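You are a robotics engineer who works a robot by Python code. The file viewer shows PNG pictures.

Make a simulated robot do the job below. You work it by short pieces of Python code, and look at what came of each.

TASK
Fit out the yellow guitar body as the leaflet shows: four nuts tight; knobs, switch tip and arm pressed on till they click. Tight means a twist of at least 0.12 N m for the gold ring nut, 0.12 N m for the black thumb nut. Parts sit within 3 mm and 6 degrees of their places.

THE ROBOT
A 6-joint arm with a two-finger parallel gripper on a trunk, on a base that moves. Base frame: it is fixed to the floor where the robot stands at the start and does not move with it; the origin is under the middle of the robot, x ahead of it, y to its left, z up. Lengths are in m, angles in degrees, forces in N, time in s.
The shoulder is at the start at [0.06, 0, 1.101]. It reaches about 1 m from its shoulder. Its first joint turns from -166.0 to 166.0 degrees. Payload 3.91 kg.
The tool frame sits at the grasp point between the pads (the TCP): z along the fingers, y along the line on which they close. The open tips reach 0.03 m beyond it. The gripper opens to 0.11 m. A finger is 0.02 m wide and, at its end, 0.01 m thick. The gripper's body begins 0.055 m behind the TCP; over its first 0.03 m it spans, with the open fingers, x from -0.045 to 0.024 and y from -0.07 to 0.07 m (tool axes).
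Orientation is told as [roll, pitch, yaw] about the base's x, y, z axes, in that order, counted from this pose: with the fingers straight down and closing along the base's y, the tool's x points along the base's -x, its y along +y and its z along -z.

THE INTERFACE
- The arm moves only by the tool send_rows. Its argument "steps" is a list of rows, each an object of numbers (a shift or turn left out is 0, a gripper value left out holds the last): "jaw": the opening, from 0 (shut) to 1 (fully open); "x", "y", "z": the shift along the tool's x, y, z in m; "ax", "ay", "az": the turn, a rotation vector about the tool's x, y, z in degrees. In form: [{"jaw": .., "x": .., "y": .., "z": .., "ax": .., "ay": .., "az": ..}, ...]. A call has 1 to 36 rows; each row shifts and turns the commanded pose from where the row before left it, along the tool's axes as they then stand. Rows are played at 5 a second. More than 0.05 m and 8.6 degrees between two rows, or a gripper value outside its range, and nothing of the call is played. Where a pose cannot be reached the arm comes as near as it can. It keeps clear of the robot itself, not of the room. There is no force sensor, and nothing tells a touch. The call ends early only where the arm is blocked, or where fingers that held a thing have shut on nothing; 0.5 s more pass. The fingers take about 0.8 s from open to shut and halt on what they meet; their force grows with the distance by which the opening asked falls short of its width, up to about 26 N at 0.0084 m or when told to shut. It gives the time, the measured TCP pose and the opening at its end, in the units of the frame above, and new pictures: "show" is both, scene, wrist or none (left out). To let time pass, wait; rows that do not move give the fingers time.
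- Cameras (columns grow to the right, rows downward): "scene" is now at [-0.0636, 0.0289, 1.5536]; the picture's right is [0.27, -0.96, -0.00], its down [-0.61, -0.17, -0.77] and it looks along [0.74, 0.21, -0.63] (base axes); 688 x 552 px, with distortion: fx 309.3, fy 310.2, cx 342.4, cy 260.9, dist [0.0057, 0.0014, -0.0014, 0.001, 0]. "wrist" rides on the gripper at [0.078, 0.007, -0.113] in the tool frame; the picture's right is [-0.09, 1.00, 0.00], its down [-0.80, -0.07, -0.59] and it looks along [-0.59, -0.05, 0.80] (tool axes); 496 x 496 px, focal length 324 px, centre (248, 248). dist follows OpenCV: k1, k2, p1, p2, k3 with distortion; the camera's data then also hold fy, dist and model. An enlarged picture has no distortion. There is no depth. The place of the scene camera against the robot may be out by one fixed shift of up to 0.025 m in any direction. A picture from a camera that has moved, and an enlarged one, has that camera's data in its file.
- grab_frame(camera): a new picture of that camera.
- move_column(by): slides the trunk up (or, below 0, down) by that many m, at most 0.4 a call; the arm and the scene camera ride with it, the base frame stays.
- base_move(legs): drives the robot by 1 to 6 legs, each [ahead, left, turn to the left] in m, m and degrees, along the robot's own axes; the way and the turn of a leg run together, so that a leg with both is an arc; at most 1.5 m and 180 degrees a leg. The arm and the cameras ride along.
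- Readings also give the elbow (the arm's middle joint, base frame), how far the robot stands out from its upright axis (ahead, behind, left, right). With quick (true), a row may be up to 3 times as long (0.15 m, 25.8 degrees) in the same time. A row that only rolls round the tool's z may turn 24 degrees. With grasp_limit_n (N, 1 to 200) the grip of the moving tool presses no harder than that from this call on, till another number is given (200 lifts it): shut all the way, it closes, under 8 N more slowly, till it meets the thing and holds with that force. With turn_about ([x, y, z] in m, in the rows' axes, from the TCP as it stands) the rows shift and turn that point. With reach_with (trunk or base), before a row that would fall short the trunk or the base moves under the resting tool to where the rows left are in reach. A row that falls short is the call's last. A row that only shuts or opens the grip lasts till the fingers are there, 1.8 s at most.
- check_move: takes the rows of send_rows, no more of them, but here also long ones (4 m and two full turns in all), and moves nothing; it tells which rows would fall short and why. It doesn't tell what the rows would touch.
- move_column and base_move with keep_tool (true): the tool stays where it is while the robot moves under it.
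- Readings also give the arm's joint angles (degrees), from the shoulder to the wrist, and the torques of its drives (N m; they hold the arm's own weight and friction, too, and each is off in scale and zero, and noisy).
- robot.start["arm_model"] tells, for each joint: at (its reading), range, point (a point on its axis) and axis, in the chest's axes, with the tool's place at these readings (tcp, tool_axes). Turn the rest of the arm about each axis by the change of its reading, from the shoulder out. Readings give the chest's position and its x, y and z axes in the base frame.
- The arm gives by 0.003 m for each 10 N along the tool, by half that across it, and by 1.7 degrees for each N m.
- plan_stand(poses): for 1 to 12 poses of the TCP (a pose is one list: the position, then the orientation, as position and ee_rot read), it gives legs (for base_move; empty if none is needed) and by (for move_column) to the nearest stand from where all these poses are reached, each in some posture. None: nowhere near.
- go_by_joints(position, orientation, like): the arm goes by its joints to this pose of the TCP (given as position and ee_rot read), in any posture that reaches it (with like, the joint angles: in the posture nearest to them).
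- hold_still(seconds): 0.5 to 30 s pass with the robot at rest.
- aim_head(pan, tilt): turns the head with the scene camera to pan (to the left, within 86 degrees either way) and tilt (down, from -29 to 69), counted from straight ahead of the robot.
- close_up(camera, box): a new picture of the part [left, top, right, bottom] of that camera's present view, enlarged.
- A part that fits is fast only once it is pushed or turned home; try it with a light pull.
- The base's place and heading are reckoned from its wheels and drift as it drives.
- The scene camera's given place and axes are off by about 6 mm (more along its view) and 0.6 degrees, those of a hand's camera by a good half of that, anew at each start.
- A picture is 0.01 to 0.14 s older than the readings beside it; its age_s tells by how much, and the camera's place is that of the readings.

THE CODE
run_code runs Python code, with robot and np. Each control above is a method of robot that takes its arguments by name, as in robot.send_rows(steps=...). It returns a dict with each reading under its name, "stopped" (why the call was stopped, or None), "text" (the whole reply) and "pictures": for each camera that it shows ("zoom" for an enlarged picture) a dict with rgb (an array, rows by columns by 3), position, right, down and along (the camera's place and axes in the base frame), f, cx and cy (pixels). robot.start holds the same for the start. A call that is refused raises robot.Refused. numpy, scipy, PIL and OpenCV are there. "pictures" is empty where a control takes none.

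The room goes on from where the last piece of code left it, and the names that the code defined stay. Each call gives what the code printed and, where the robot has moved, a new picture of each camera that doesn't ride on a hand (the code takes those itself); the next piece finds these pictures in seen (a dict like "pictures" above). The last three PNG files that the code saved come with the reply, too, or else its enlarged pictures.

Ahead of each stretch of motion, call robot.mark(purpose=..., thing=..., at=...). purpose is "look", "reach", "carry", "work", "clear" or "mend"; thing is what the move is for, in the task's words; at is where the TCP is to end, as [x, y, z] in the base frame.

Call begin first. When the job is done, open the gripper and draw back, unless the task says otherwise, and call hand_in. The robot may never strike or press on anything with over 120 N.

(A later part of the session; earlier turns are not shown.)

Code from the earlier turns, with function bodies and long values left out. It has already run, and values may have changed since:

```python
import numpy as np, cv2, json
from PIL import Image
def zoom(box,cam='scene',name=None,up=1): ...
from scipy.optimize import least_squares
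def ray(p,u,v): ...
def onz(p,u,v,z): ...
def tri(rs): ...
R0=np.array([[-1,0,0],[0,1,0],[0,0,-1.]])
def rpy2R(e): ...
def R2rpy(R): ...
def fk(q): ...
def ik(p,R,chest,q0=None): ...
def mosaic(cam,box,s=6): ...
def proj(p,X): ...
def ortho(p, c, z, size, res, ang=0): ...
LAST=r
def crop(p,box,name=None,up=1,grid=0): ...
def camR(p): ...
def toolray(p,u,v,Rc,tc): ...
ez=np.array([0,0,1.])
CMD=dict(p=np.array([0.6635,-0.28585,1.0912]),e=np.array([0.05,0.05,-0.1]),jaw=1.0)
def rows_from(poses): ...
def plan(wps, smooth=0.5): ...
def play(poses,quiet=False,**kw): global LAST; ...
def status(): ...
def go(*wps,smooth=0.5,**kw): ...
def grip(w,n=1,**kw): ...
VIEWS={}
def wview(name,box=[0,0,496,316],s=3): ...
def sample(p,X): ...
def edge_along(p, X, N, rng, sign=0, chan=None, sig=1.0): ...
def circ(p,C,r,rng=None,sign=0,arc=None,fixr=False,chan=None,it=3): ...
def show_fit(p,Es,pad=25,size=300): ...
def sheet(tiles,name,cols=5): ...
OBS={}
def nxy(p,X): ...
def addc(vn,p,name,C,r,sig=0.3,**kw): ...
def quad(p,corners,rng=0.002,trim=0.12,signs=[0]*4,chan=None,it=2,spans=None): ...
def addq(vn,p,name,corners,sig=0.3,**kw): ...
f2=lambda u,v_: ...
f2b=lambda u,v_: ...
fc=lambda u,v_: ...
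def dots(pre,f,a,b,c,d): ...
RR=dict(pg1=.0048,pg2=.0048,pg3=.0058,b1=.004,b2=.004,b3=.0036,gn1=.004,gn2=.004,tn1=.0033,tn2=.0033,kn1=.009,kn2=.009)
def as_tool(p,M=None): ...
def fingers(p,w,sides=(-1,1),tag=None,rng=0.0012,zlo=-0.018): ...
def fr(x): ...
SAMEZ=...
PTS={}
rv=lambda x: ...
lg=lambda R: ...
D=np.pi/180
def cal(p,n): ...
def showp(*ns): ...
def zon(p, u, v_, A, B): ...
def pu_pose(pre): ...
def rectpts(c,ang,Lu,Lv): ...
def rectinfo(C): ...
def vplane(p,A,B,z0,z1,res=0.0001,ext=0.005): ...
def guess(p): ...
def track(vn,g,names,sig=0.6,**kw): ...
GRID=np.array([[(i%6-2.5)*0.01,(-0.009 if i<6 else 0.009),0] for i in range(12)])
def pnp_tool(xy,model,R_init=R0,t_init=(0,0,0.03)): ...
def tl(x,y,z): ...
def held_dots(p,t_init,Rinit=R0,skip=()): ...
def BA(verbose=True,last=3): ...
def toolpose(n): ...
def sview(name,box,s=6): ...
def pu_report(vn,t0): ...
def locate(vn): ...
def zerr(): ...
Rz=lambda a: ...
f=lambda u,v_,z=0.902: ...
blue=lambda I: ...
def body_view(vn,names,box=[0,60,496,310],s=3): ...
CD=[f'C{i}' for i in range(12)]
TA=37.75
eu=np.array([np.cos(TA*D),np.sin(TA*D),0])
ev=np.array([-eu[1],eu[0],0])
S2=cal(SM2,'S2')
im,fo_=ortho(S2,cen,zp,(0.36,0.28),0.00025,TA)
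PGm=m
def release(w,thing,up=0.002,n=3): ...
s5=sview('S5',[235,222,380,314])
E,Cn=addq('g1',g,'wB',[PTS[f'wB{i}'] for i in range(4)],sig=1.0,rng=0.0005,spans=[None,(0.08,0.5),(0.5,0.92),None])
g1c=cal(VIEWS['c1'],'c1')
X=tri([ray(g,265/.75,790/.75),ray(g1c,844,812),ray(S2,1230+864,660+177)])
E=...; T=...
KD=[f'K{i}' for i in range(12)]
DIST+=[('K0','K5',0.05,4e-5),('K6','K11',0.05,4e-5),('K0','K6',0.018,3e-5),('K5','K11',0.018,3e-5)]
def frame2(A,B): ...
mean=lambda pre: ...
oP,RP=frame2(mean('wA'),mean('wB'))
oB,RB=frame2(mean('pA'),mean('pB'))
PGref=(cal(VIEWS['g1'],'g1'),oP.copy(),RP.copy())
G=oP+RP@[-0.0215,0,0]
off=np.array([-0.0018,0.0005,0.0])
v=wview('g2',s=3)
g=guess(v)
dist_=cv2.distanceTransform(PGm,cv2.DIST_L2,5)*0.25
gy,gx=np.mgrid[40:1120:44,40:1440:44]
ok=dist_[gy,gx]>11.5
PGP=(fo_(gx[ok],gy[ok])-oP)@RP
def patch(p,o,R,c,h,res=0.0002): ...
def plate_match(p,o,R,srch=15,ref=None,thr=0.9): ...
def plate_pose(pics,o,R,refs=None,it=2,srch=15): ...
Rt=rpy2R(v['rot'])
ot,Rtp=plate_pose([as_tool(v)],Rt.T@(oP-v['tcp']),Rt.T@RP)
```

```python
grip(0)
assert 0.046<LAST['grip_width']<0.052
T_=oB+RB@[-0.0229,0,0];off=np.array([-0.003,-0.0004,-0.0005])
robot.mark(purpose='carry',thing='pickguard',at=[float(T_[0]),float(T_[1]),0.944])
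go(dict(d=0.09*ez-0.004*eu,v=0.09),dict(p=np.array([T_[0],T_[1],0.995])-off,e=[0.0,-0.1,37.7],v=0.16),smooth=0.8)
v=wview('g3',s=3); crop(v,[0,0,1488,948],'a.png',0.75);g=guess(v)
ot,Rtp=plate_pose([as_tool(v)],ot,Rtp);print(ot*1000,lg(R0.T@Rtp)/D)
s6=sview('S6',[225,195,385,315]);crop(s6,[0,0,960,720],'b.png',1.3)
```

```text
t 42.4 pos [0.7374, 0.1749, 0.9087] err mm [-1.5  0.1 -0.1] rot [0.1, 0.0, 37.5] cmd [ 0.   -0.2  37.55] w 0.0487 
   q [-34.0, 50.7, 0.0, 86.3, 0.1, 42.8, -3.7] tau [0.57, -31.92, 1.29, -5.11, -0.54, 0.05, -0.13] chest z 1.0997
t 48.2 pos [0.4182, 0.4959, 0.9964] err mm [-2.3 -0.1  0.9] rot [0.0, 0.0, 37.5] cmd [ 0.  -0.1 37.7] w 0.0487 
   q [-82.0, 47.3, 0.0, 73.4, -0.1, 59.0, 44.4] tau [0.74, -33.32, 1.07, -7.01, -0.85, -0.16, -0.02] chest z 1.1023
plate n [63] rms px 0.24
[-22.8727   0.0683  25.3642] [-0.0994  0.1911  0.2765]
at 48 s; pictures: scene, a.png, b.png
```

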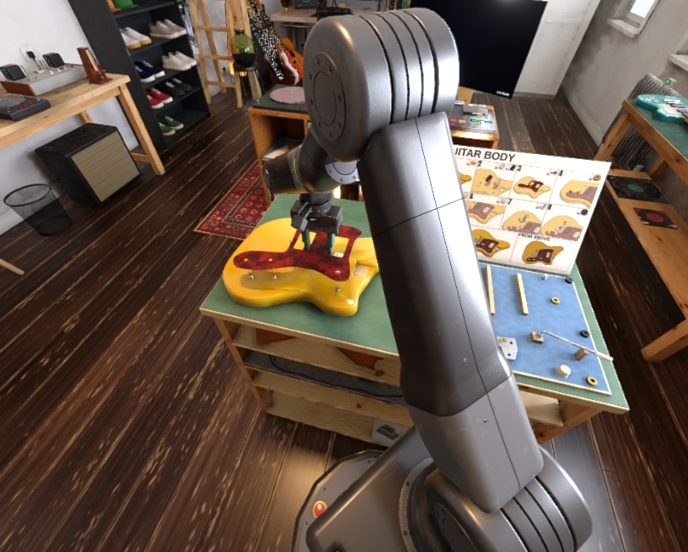

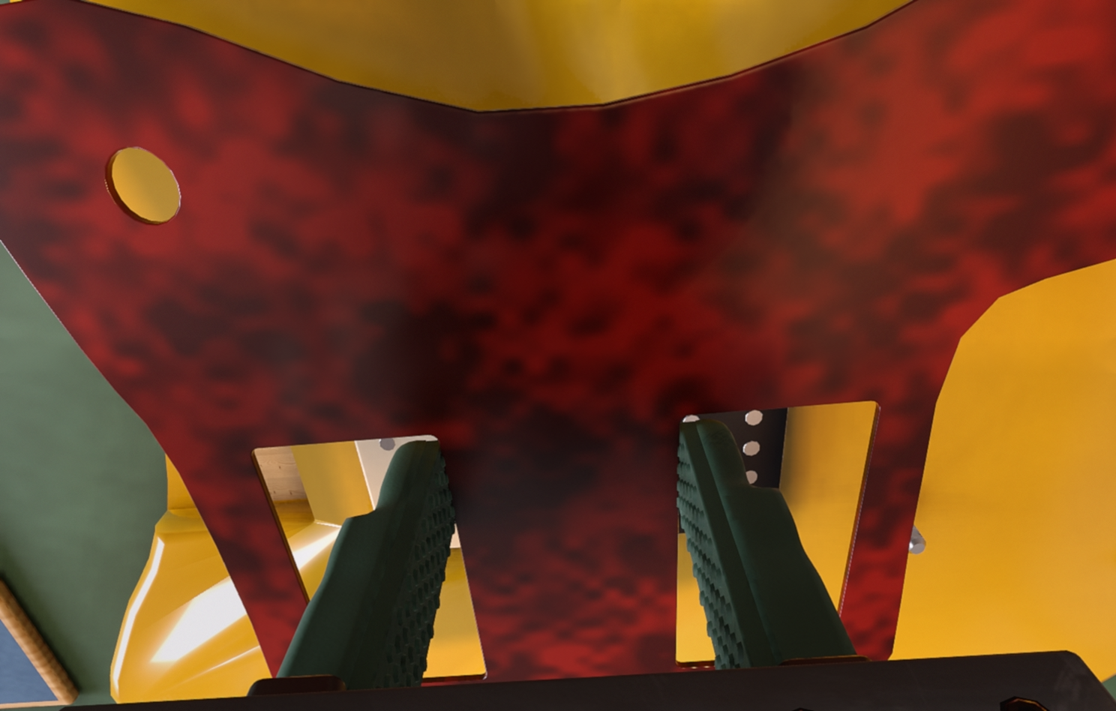

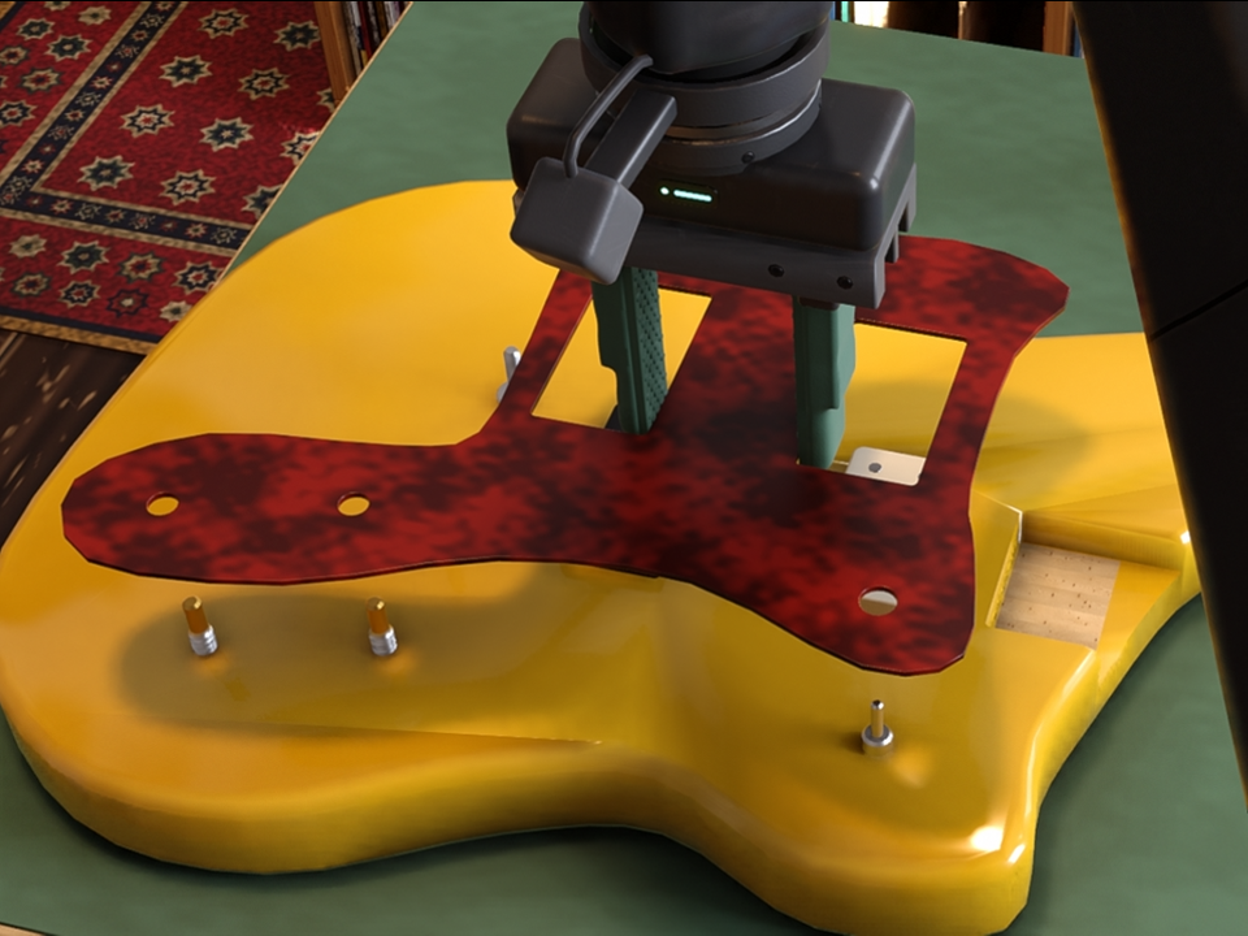

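```python
BP=lambda u,v_,z=0:oB+RB@np.array([u,v_,z])*1e-3
s5=cal(VIEWS['S5'],'S5')
def side(p,X,z0,z1,hw=0.008,res=0.00005):
    d=(X-p['position'])*[1,1,0];d/=np.linalg.norm(d);t=np.array([d[1],-d[0],0]);return vplane(p,X-t*hw,X+t*hw,z0,z1,res,ext=0)[:,:int(2*hw/res)-1]
Image.fromarray(np.hstack([side(s5,BP(*q),0.895,0.932) for q in[(-103,162),(-88,104),(-86,-66),(-37,104)]])).save('a.png')
track('g3',g,['K9','K10'],sig=0.4,rng=0.002);g=locate('g3')
def plate_report(vn):
    Rt,pt=toolpose(vn);o=pt+Rt@ot;R=Rt@Rtp
    print('plate in body frame',RB.T@(o-oB)*1000,'rot',lg(RB.T@R)/D)
    for q in[(-103,162,0),(-88,104,0),(-86,-66,0)]:print('  hole',q,np.round(RB.T@(o+R@np.array(q)*1e-3-oB)*1000-q,2))
plate_report('g3')
```

```text
poor fit K10 0.529869926344247 0.0019383782000847432
shift mm [-0.39  0.16  0.  ] spread [0.3  0.16 0.  ]
g3 tcp [418.27 495.78 996.48] true-read [0.33 0.3  0.25] true-cmd [-2.19 -0.24  0.98] rot [ 0.01 -0.05 37.56] maxres 0.7
plate in body frame [ 0.7313 -0.3748 69.0959] rot [-0.0856  0.1443  0.078 ]
  hole (-103, 162, 0) [ 0.51 -0.52 69.11]
  hole (-88, 104, 0) [ 0.59 -0.49 69.16]
  hole (-86, -66, 0) [ 0.82 -0.49 69.41]
at 48 s; pictures: a.png
```

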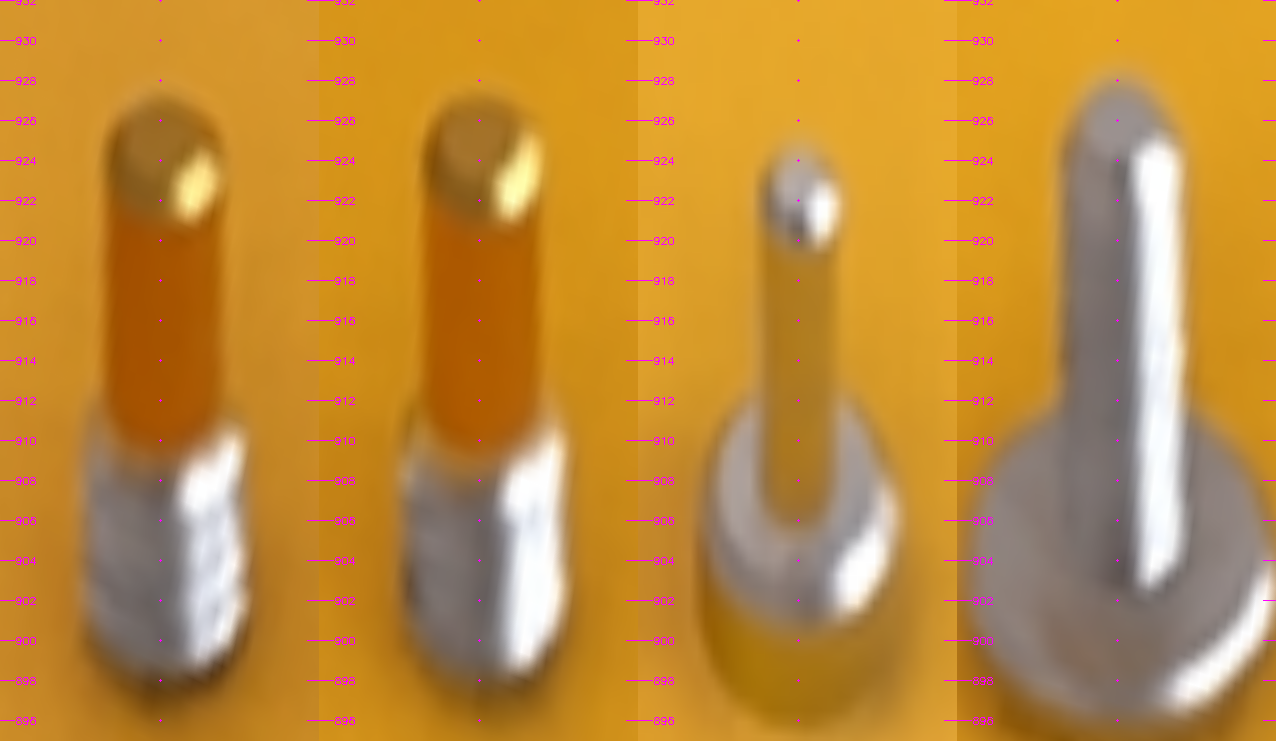

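```python
bd=lambda u,v_,z=0:RB@np.array([u,v_,z])*1e-3
go(dict(d=bd(-0.6,0.45,-40),v=0.06),smooth=0.4)
v=wview('g4',s=3); crop(v,[0,0,1488,948],'a.png',0.75);g=guess(v)
z=zoom([235,215,375,327],name='b.png',up=1.5)
```

```text
t 49.7 pos [0.4172, 0.497, 0.9538] err mm [-2.5  1.  -1.7] rot [0.0, 0.0, 37.5] cmd [ 0.  -0.1 37.7] w 0.0487 
   q [-82.2, 50.9, 0.0, 74.8, -0.1, 54.1, 44.6] tau [0.61, -34.51, 1.28, -6.49, -0.94, -0.18, 0.02] chest z 1.1023
at 50 s; pictures: scene, a.png, b.png
```

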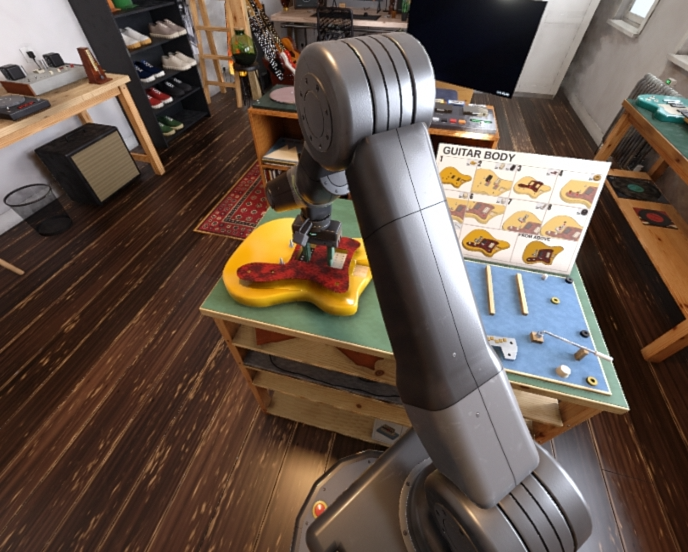

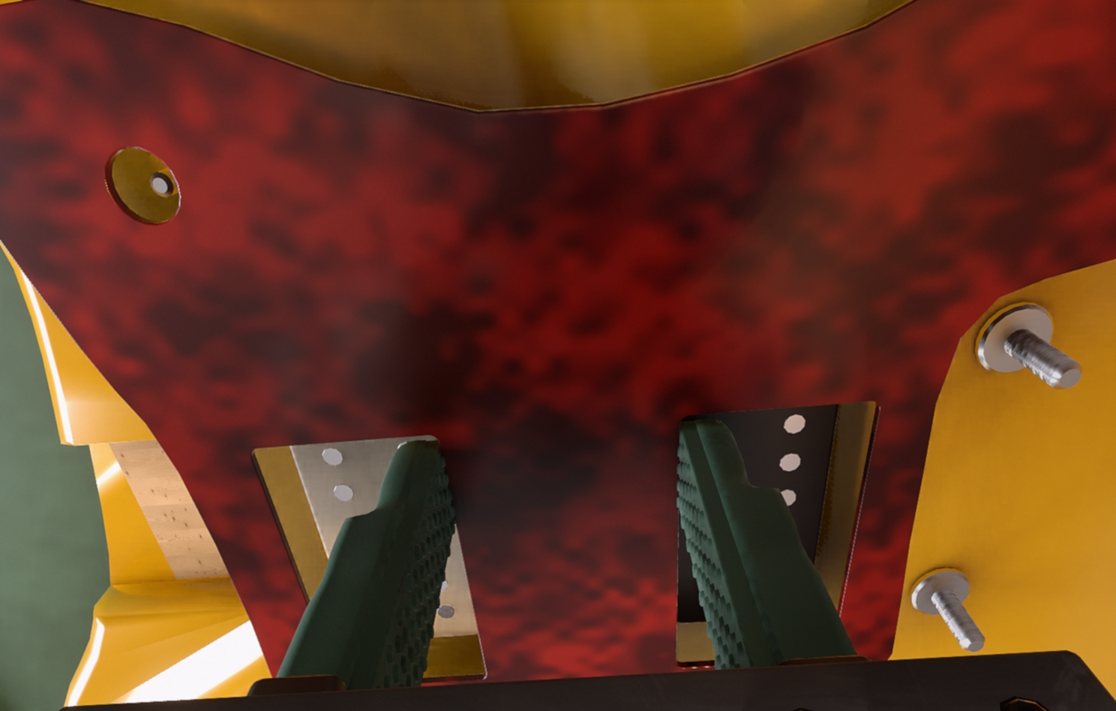

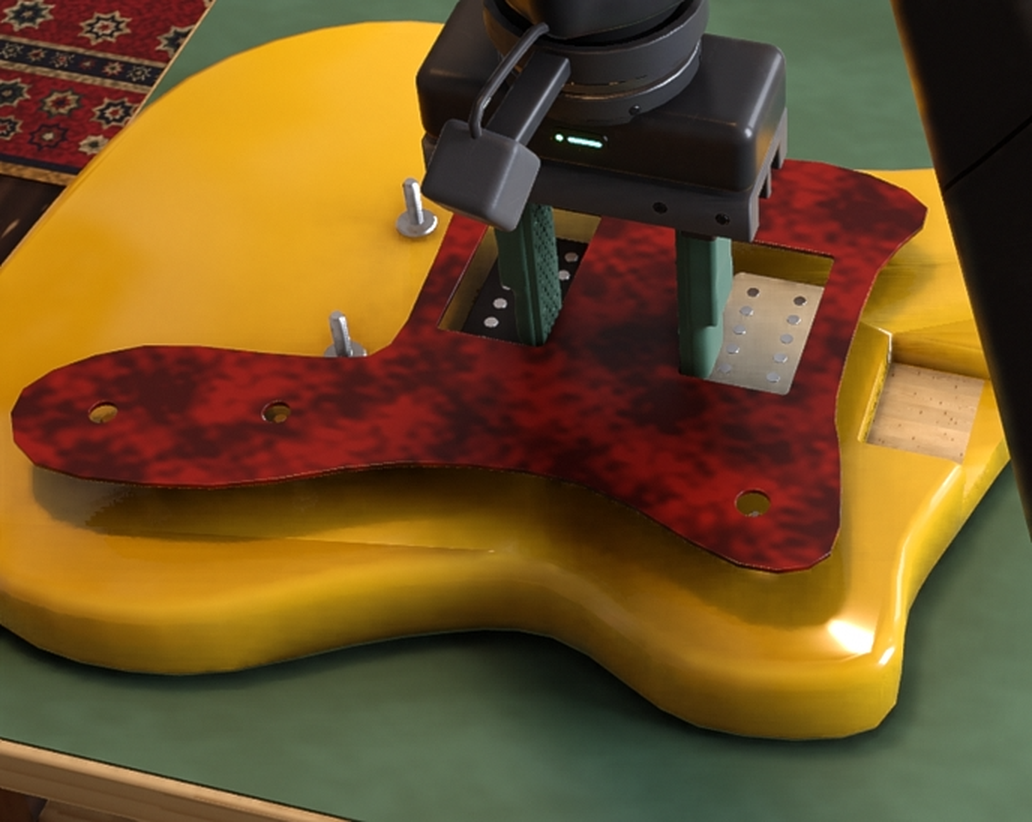

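```python
def loc2(vn,first,rest,rng=0.002):
    g=guess(VIEWS[vn]);track(vn,g,first,sig=0.35,rng=rng);g=locate(vn)
    if rest: track(vn,g,rest,sig=0.5,rng=0.0005);g=locate(vn)
    return g
PTS['sw']=BP(-86,-66,21);RR['sw']=0.0013
g=loc2('g4',['K7','K8','C1','C2'],['sT1','sT2'])
track('g4',g,['sw'],rng=0.0005)
ot,Rtp=plate_pose([as_tool(v)],ot,Rtp);print(ot*1000,lg(R0.T@Rtp)/D);plate_report('g4')
```

```text
poor fit K8 0.6504981575903825 0.0019635010958044628
poor fit C2 1.817633722367436e-11 22.079648924573302
shift mm [1624.98 5276.65    0.  ] spread [2814.38 9137.69    0.  ]
g4 tcp [416.68 495.8  954.31] true-read [-0.49 -0.64 -0.17] true-cmd [-3.03 -0.21 -1.19] rot [ 0.01 -0.04 37.48] maxres 1.3
shift mm [ 0.29 -0.16  0.  ] spread [0.08 0.2  0.  ]
g4 tcp [416.5  495.69 954.55] true-read [-0.67 -0.74  0.07] true-cmd [-3.2  -0.31 -0.95] rot [ 0.02 -0.07 37.54] maxres 2.0
shift mm [-0.17  0.34  0.  ] spread [0. 0. 0.]
plate n [63] rms px 0.24
[-22.8778   0.0626  25.3708] [-0.1143  0.181   0.2713]
plate in body frame [-0.6993  0.6306 27.1702] rot [-0.0913  0.1154  0.0543]
  hole (-103, 162, 0) [-0.85  0.53 27.12]
  hole (-88, 104, 0) [-0.8   0.55 27.18]
  hole (-86, -66, 0) [-0.64  0.55 27.45]
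at 50 s; pictures: none, as the robot has not moved
```

```python
g=loc2('g4',['K6','K7','C0','C1'],['sT1','sT2']);plate_report('g4')
go(dict(d=bd(0.7,-0.5,-0.7),v=0.005),dict(d=bd(0,0,-9.6),v=0.015),smooth=0.3)
v=wview('g5',s=3); crop(v,[0,0,1488,948],'a.png',0.75)
z=zoom([235,215,375,327],name='b.png',up=1.5)
g=loc2('g5',['K6','K7','C0','C1'],['sT1'])
ot,Rtp=plate_pose([as_tool(v)],ot,Rtp);print(ot*1000,lg(R0.T@Rtp)/D);plate_report('g5')
```

```text
shift mm [0.26 1.06 0.  ] spread [0.1  0.17 0.  ]
g4 tcp [416.54 495.62 954.61] true-read [-0.63 -0.82  0.13] true-cmd [-3.16 -0.39 -0.89] rot [ 0.04 -0.05 37.55] maxres 2.8
shift mm [0.1 0.  0. ] spread [0.03 0.1  0.  ]
g4 tcp [416.54 495.62 954.61] true-read [-0.63 -0.82  0.13] true-cmd [-3.16 -0.39 -0.89] rot [ 0.04 -0.05 37.55] maxres 2.8
plate in body frame [-0.7244  0.5527 27.2237] rot [-0.0745  0.1324  0.0591]
  hole (-103, 162, 0) [-0.89  0.45 27.25]
  hole (-88, 104, 0) [-0.83  0.46 27.29]
  hole (-86, -66, 0) [-0.66  0.46 27.51]
t 51.3 pos [0.4169, 0.4964, 0.945] err mm [-3.7  0.4 -0.2] rot [0.0, 0.0, 37.5] cmd [ 0.  -0.1 37.7] w 0.0487 
   q [-82.1, 51.8, 0.0, 74.8, -0.1, 53.2, 44.5] tau [0.72, -35.48, 1.21, -6.21, -0.95, -0.17, -0.05] chest z 1.1023
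shift mm [-0.79 -0.13  0.  ] spread [0.03 0.08 0.  ]
g5 tcp [417.57 496.41 945.23] true-read [ 0.16  0.49 -0.3 ] true-cmd [-2.99  0.37  0.03] rot [ 0.03 -0.06 37.51] maxres 1.0
shift mm [0.29 0.08 0.  ] spread [0. 0. 0.]
g5 tcp [417.51 496.36 945.33] true-read [ 0.09  0.44 -0.21] true-cmd [-3.06  0.32  0.13] rot [ 0.05 -0.07 37.55] maxres 2.2
plate n [63] rms px 0.23
[-22.8736   0.0625  25.3631] [-0.1123  0.1872  0.2688]
plate in body frame [ 0.4976  0.5537 17.958 ] rot [-0.0618  0.1133  0.0578]
  hole (-103, 162, 0) [ 0.33  0.45 17.99]
  hole (-88, 104, 0) [ 0.39  0.46 18.02]
  hole (-86, -66, 0) [ 0.56  0.47 18.2 ]
at 51 s; pictures: scene, a.png, b.png
```

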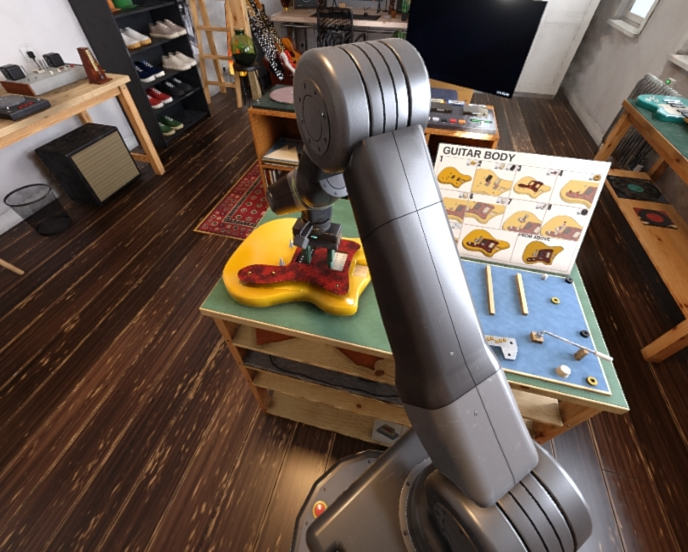

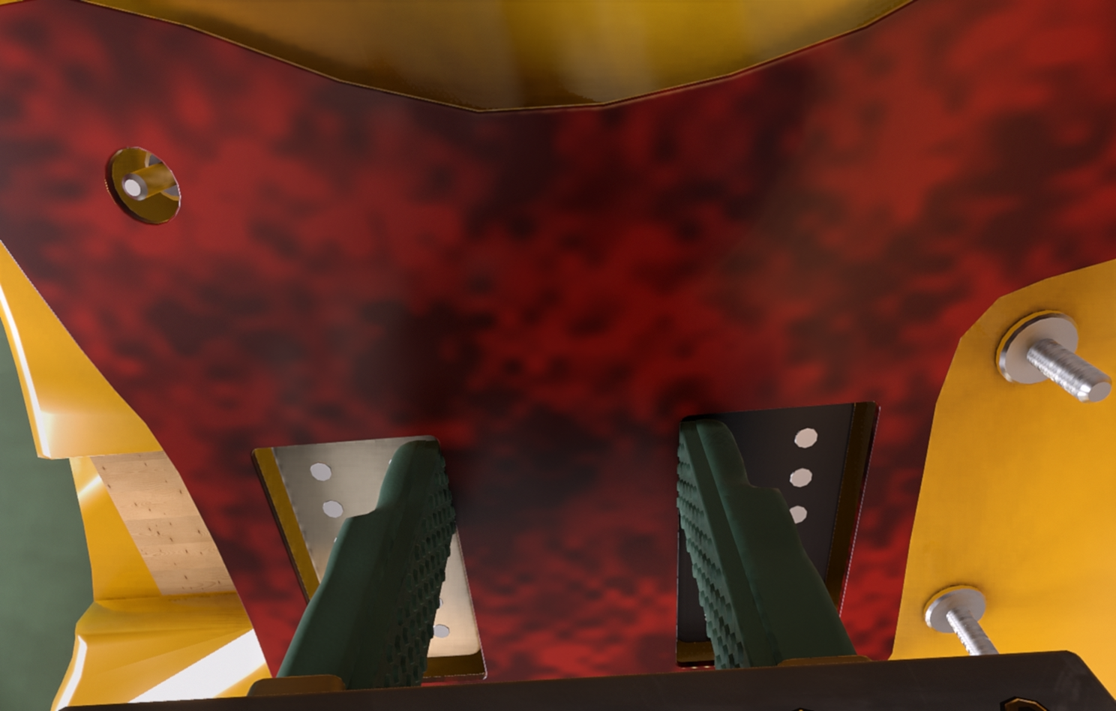

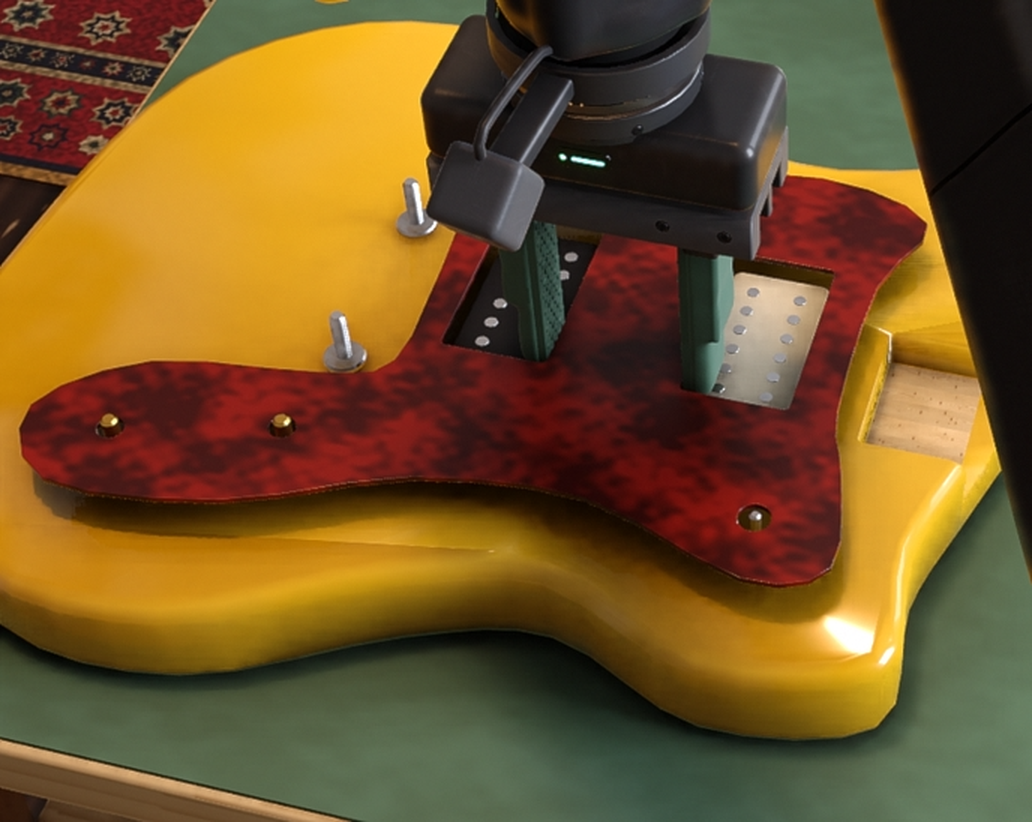

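```python
go(dict(d=bd(-0.45,-0.45,-1.3),v=0.005),smooth=0.1)
v=wview('g6',s=3)
g=loc2('g6',['K6','K7','C0','C1'],['sT1']);plate_report('g6')
print(RB.T@(pu_pose('C')[0]-oB)*1000,RB.T@(pu_pose('K')[0]-oB)*1000)
crop(v,[0,0,1488,948],'a.png',0.5)
```

```text
t 51.7 pos [0.4178, 0.496, 0.9434] err mm [-2.7  0.6 -0.5] rot [0.0, 0.0, 37.5] cmd [ 0.  -0.1 37.7] w 0.0487 
   q [-82.1, 51.8, 0.0, 74.9, -0.1, 53.1, 44.5] tau [0.53, -34.47, 1.07, -6.3, -0.93, -0.15, -0.14] chest z 1.1023
shift mm [-0.33 -0.19  0.  ] spread [0.17 0.27 0.  ]
g6 tcp [417.78 495.86 944.23] true-read [-0.25 -0.34 -0.02] true-cmd [-2.71  0.45  0.33] rot [ 0.09 -0.01 37.53] maxres 0.7
shift mm [0.33 0.11 0.  ] spread [0. 0. 0.]
g6 tcp [417.71 495.8  944.33] true-read [-0.32 -0.4   0.08] true-cmd [-2.78  0.39  0.43] rot [ 0.11 -0.02 37.57] maxres 2.5
plate in body frame [ 0.2907  0.0293 16.9317] rot [-0.0021  0.168   0.0822]
  hole (-103, 162, 0) [ 0.06 -0.12 17.23]
  hole (-88, 104, 0) [ 0.14 -0.1  17.19]
  hole (-86, -66, 0) [ 0.39 -0.09 17.19]
[ -0.3984 -44.7076  11.0846] [ 0.3565 44.8192 11.0824]
at 52 s; pictures: scene, a.png
```

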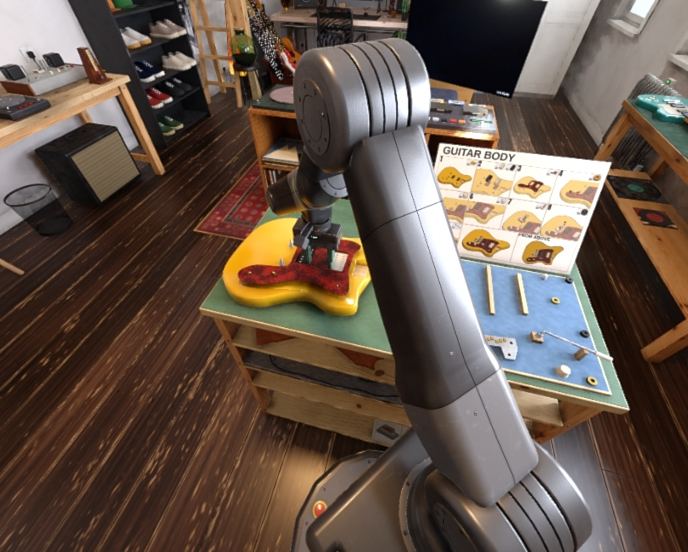

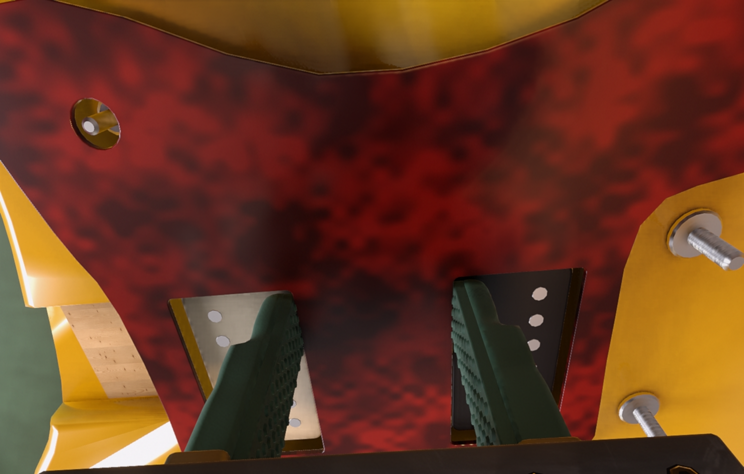

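```python
robot.mark(purpose='clear',thing='pickguard',at=CMD['p'].tolist())
grip(0.062)
v=wview('g7',s=3); crop(v,[0,0,1488,948],'a.png',0.75)
z=zoom([235,215,375,327],name='b.png',up=1.5)
g=loc2('g7',['sT1'],[],rng=0.001)
o,R=plate_pose([g],BP(0,0,2.6),RB);print(RB.T@(o-oB)*1000,lg(RB.T@R)/D)
```

```text
t 52.6 pos [0.4177, 0.4961, 0.9435] err mm [-2.8  0.7 -0.4] rot [-0.1, -0.2, 37.5] cmd [ 0.  -0.1 37.7] w 0.0623 
   q [-82.1, 52.0, 0.0, 74.7, -0.1, 53.1, 44.5] tau [0.47, -34.22, 1.17, -5.76, -0.87, -0.21, -0.06] chest z 1.1023
shift mm [ 0.37 -0.53  0.  ] spread [0. 0. 0.]
g7 tcp [417.35 496.6  943.51] true-read [-0.43 -0.1  -0.06] true-cmd [-3.14  1.19 -0.39] rot [-0.08 -0.18 37.5 ] maxres 0.9
plate n [66] rms px 0.24
[-0.2766  0.9159  1.7538] [-0.0404 -0.0928  0.011 ]
at 53 s; pictures: scene, a.png, b.png
```

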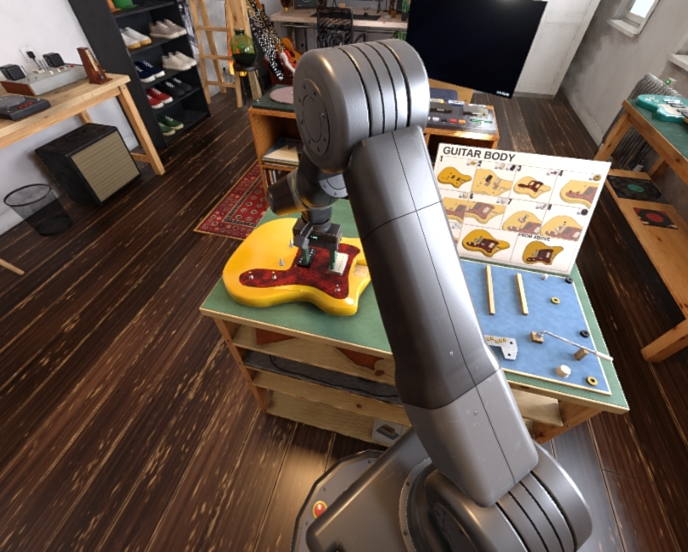

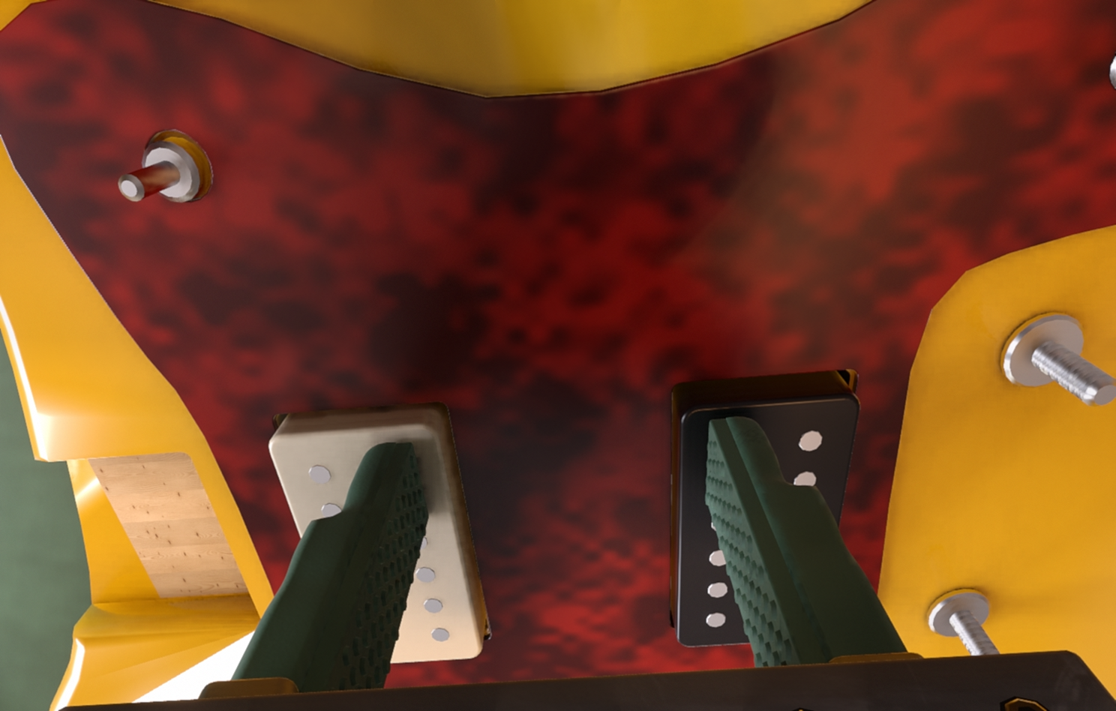

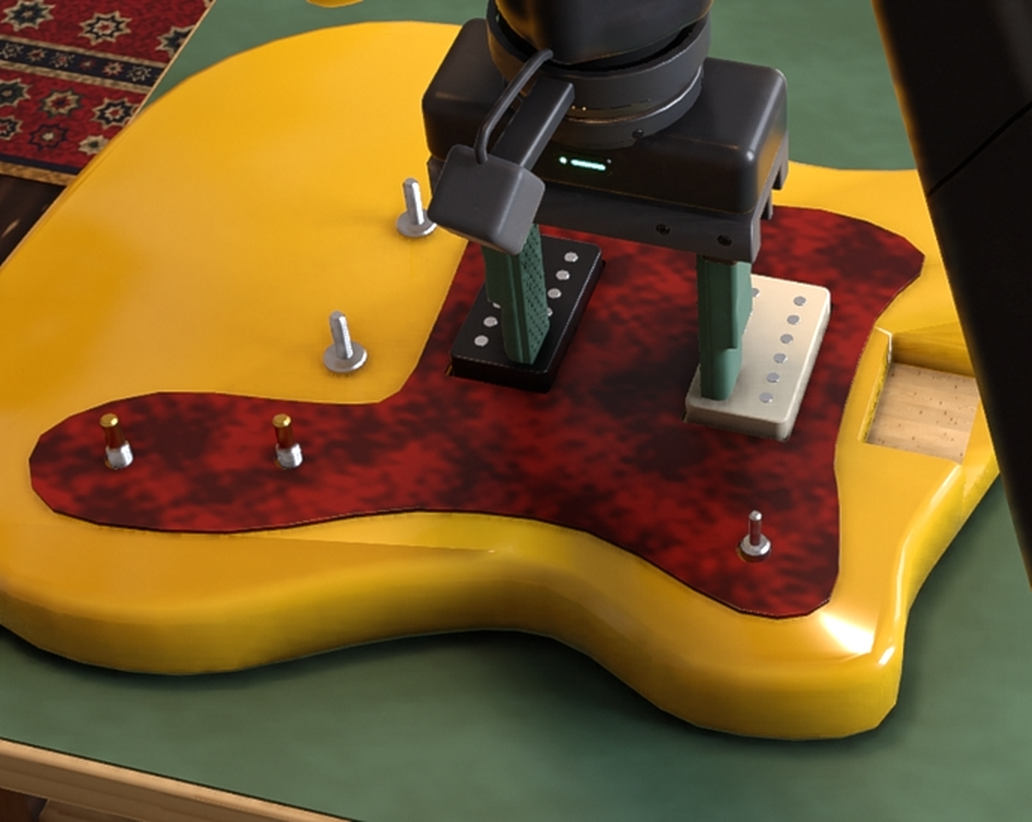

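```python
g=loc2('g7',['K6','C0','C10','C11','K5'],['sT1'])
o,R=plate_pose([g],BP(0,0,2.6),RB);print(RB.T@(o-oB)*1000,lg(RB.T@R)/D)
c2=cal(VIEWS['c2'],'c2')
for n in('gn1','tn1'):
    C2,r2,e,E=circ(c2,PTS[n],0.0098,rng=0.001);print(n,C2-PTS[n],r2,e)
Image.fromarray(np.hstack([side(c2,PTS[n]-0.01*(lambda d:d/np.linalg.norm(d))((PTS[n]-c2['position'])*[1,1,0]),0.864,0.884,hw=0.012) for n in('gn1','tn1')])).save('b.png')
N=PTS['gn1'];off=np.array([-0.0018,0.0003,0.0])
robot.mark(purpose='reach',thing='gold ring nut',at=[float(N[0]),float(N[1]),0.902])
P=plan([dict(d=0.04*ez,v=0.12),dict(p=np.array([N[0],N[1],0.975])-off,e=[0,-0.2,100],w=0.04),dict(p=np.array([N[0],N[1],0.922])-off,v=0.1)],0.5)
print(robot.check_move(steps=rows_from(P))['text']);play(P)
v=wview('n1',s=3); crop(v,[0,0,1488,948],'a.png',0.75);g=guess(v)
```

```text
shift mm [-0.13 -0.28  0.  ] spread [0.07 0.12 0.  ]
g7 tcp [417.5  496.25 943.92] true-read [-0.28 -0.45  0.35] true-cmd [-2.99  0.84  0.02] rot [-0.06 -0.21 37.53] maxres 4.9
shift mm [0.09 0.03 0.  ] spread [0. 0. 0.]
g7 tcp [417.56 496.27 943.85] true-read [-0.22 -0.42  0.27] true-cmd [-2.93  0.86 -0.05] rot [-0.06 -0.21 37.53] maxres 4.6
plate n [66] rms px 0.24
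[-0.285   0.5541  2.1031] [-0.0169 -0.1253  0.034 ]
gn1 [-0.0006 -0.0003  0.    ] 0.009298805186338735 0.797466605601112
tn1 [-0.0003  0.0001  0.    ] 0.00880337452886935 0.9630735157830415
every row is in reach
t 58.0 pos [0.8429, 0.0549, 0.921] err mm [-2.   0.1 -1. ] rot [0.0, -0.2, 100.1] cmd [  0.   -0.2 100. ] w 0.0402 
   q [-17.7, 54.7, 0.0, 73.6, 0.3, 51.6, -82.6] tau [0.29, -35.86, 1.35, -5.56, -0.88, -0.19, 0.07] chest z 1.102
at 58 s; pictures: scene, b.png, a.png
```

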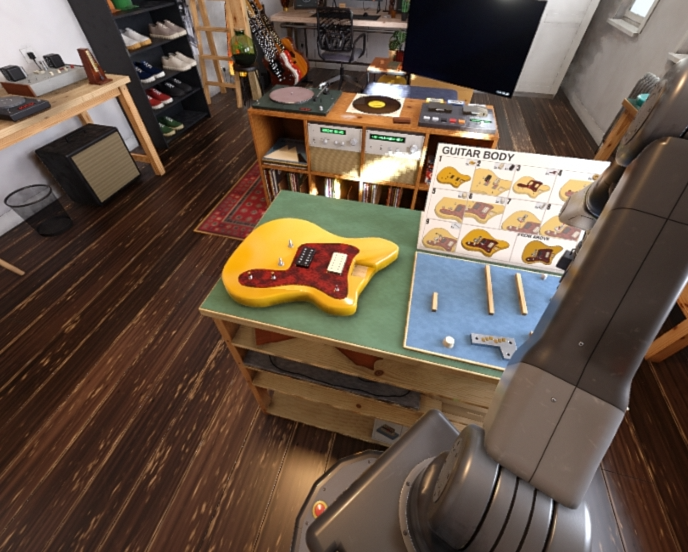

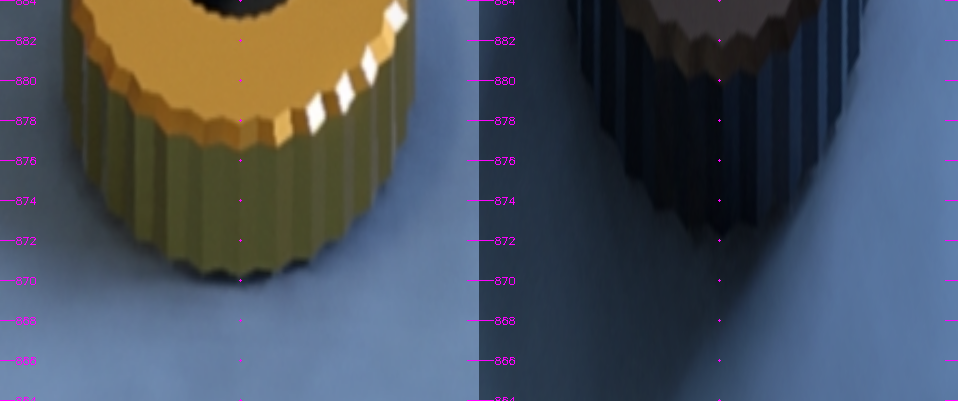

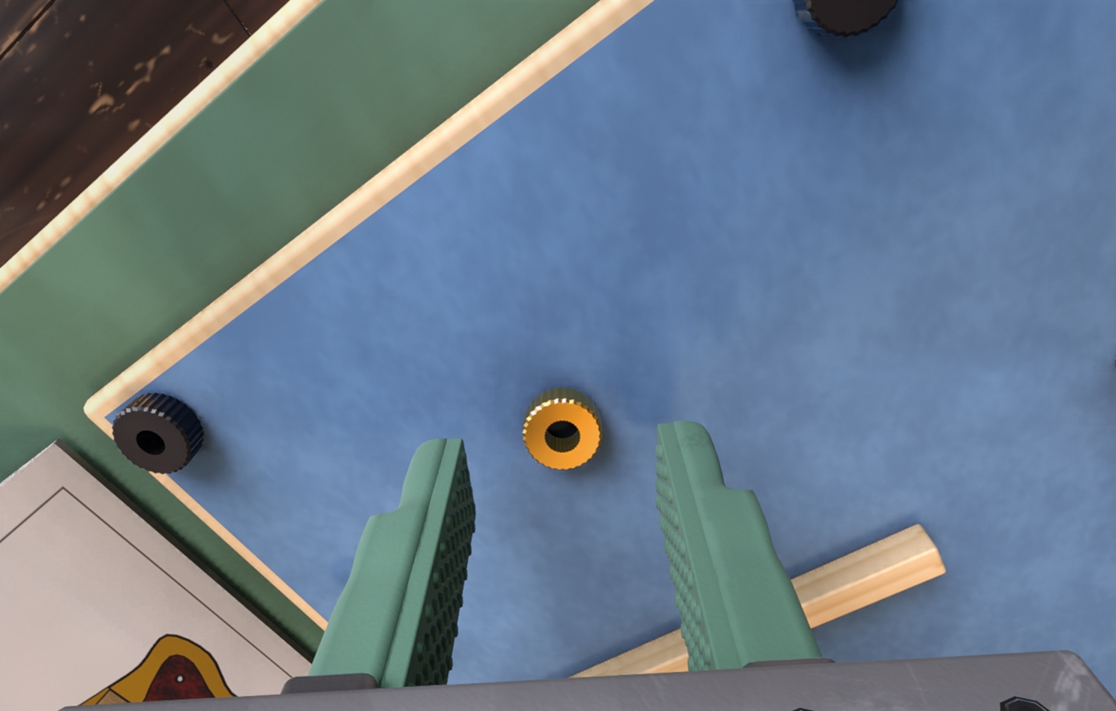

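```python
for k in [k for k in OBS if k[0] in('g3','g4','g5','g6','g7')]:OBS.pop(k)
track('n1',g,['gn1','tn2'],sig=0.4,rng=0.002);BA(last=1);showp('gn1','tn2')
def intool(vn,X):
    Rt,pt=toolpose(vn);return Rt.T@(X-pt)*1000
tt=intool('n1',PTS['gn1']);print(tt)
def tipview(name): return wview(name,[209,176,292,259],6)
def ring(p,z,rs,xy=(0,0),signs=None,rng=0.0015,show=None,arcs=None):
    q=as_tool(p);C=np.array([xy[0],xy[1],z])*1e-3;out=[];Es=[]
    for i,r_ in enumerate(rs):
        C2,r2,e,E=circ(q,C,r_*1e-3,rng=rng if i==0 else 0.0006,sign=0 if signs is None else signs[i],arc=None if arcs is None else arcs[i]);Es.append(E)
        if i==0:C=C2
        print('  circle',np.round(C2*1000,2),'dia',round(r2*2000,3),'e',round(e,2));out.append(C2*1000)
    if show:sheet(show_fit(q,[np.vstack(Es)],pad=90,size=600),show)
    return out[0]
ring(wview('n1z',[209,155,292,238],6),tt[2],[4.15,9.1],tt[:2],[1,-1])
go(dict(d=tl(tt[0],tt[1],tt[2]-24.7),w=0.032,v=0.04),smooth=0.3)
v=wview('n2',[0,150,330,280],3);g=loc2('n2',['gn1','tn2'],[]);tt=intool('n2',PTS['gn1']);print(tt)
ring(tipview('n2z'),tt[2],[4.15,9.1],tt[:2],[1,-1],show='a.png')
```

```text
shift mm [-0.3  -1.06  0.  ] spread [0.29 0.09 0.  ]
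chi2 216.9 dof 729
mount rot deg [-0.007   0.0867 -0.3215] +- [0.0609 0.0563 0.0374] t [  79.4755    5.8335 -110.2572] +- [0.4047 0.1714 0.669 ] pd,hw [0.5668 9.7625]
outliers [(('c1', 'wB0'), [2.0, -0.1])]
  n1 true-read [0.32 0.2  0.89] true-cmd [-1.69  0.26 -0.11] rot [ -0.    -0.22 100.1 ] [  0.   -0.2 100.1]
gn1 [843.34  55.13 876.03] +- [0.35 0.33 0.7 ] dia [('S0', 7.99), ('S1', 8.17), ('S2', 8.17), ('c1', 8.26), ('c2', 8.42), ('c3', 8.34), ('g1', 8.29), ('n1', 8.36)]
tn2 [940.32  65.27 877.54] +- [0.41 0.37 0.72] dia [('S0', 5.96), ('S1', 6.12), ('S2', 6.19), ('c1', 6.21), ('g1', 6.24), ('n1', 6.44)]
[ 0.1689 -0.1292 45.8568]
  circle [ 0.13 -0.09 45.86] dia 8.462 e 0.38
  circle [ 0.29 -0.21 45.86] dia 17.755 e 1.16
t 59.3 pos [0.8414, 0.0569, 0.9013] err mm [-3.7  2.2  0.5] rot [0.1, -0.1, 100.1] cmd [  0.   -0.2 100. ] w 0.0324 
   q [-17.8, 56.6, 0.0, 73.7, 0.2, 49.7, -82.5] tau [0.52, -35.89, 1.55, -5.53, -0.95, -0.25, 0.05] chest z 1.102
shift mm [-1.49  0.53  0.  ] spread [0.33 0.03 0.  ]
n2 tcp [842.61  55.82 902.23] true-read [ 0.96 -0.44  0.11] true-cmd [-2.45  1.13  1.39] rot [  0.12  -0.12 100.08] maxres 1.9
[ 0.863  -0.6535 26.2028]
  circle [ 0.81 -0.61 26.2 ] dia 8.482 e 0.49
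  circle [ 0.94 -0.65 26.2 ] dia 17.689 e 1.22
at 59 s; pictures: scene, a.png
```

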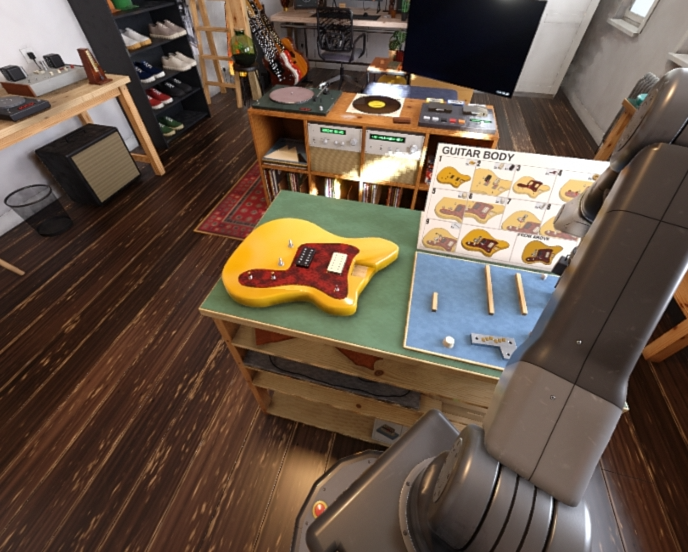

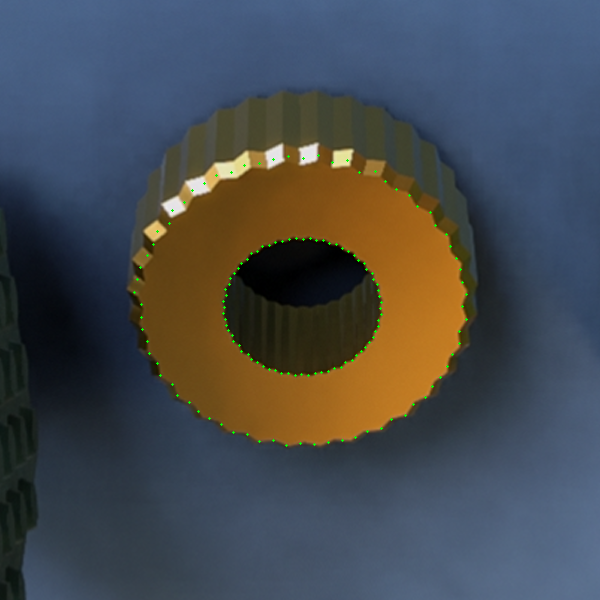

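```python
go(dict(d=tl(0.8,-0.6,1.4),v=0.01),smooth=0.1)
v=wview('n3',[0,150,330,280],3);g=loc2('n3',['gn1','tn2'],[]);tt=intool('n3',PTS['gn1']);print(tt)
c=ring(tipview('n3z'),tt[2],[4.2],tt[:2],[1])
if abs(c[0])<0.45 and 24<tt[2]<25.8:
    grip(0,grasp_limit_n=20)
    c=ring(tipview('n4z'),tt[2],[4.2],tt[:2],[1],show='a.png');crop(VIEWS['n4z'],[0,0,498,498],'a.png',1.5)
```

```text
t 60.0 pos [0.8429, 0.0559, 0.8986] err mm [-2.9  1.9 -0.8] rot [0.1, -0.1, 100.1] cmd [  0.   -0.2 100. ] w 0.032 
   q [-17.8, 56.9, 0.0, 73.7, 0.2, 49.4, -82.5] tau [1.14, -33.43, 1.31, -5.72, -0.83, -0.26, -0.12] chest z 1.102
shift mm [-0.47 -0.3   0.  ] spread [0.43 0.05 0.  ]
n3 tcp [843.02  55.41 899.85] true-read [0.31 0.22 0.27] true-cmd [-2.77  1.41  0.4 ] rot [  0.14  -0.12 100.12] maxres 0.6
[ 0.388  -0.324  23.8167]
  circle [ 0.35 -0.29 23.82] dia 8.49 e 0.49
at 60 s; pictures: scene, 332_zoom.png, 333_zoom.png, 334_zoom.png
```

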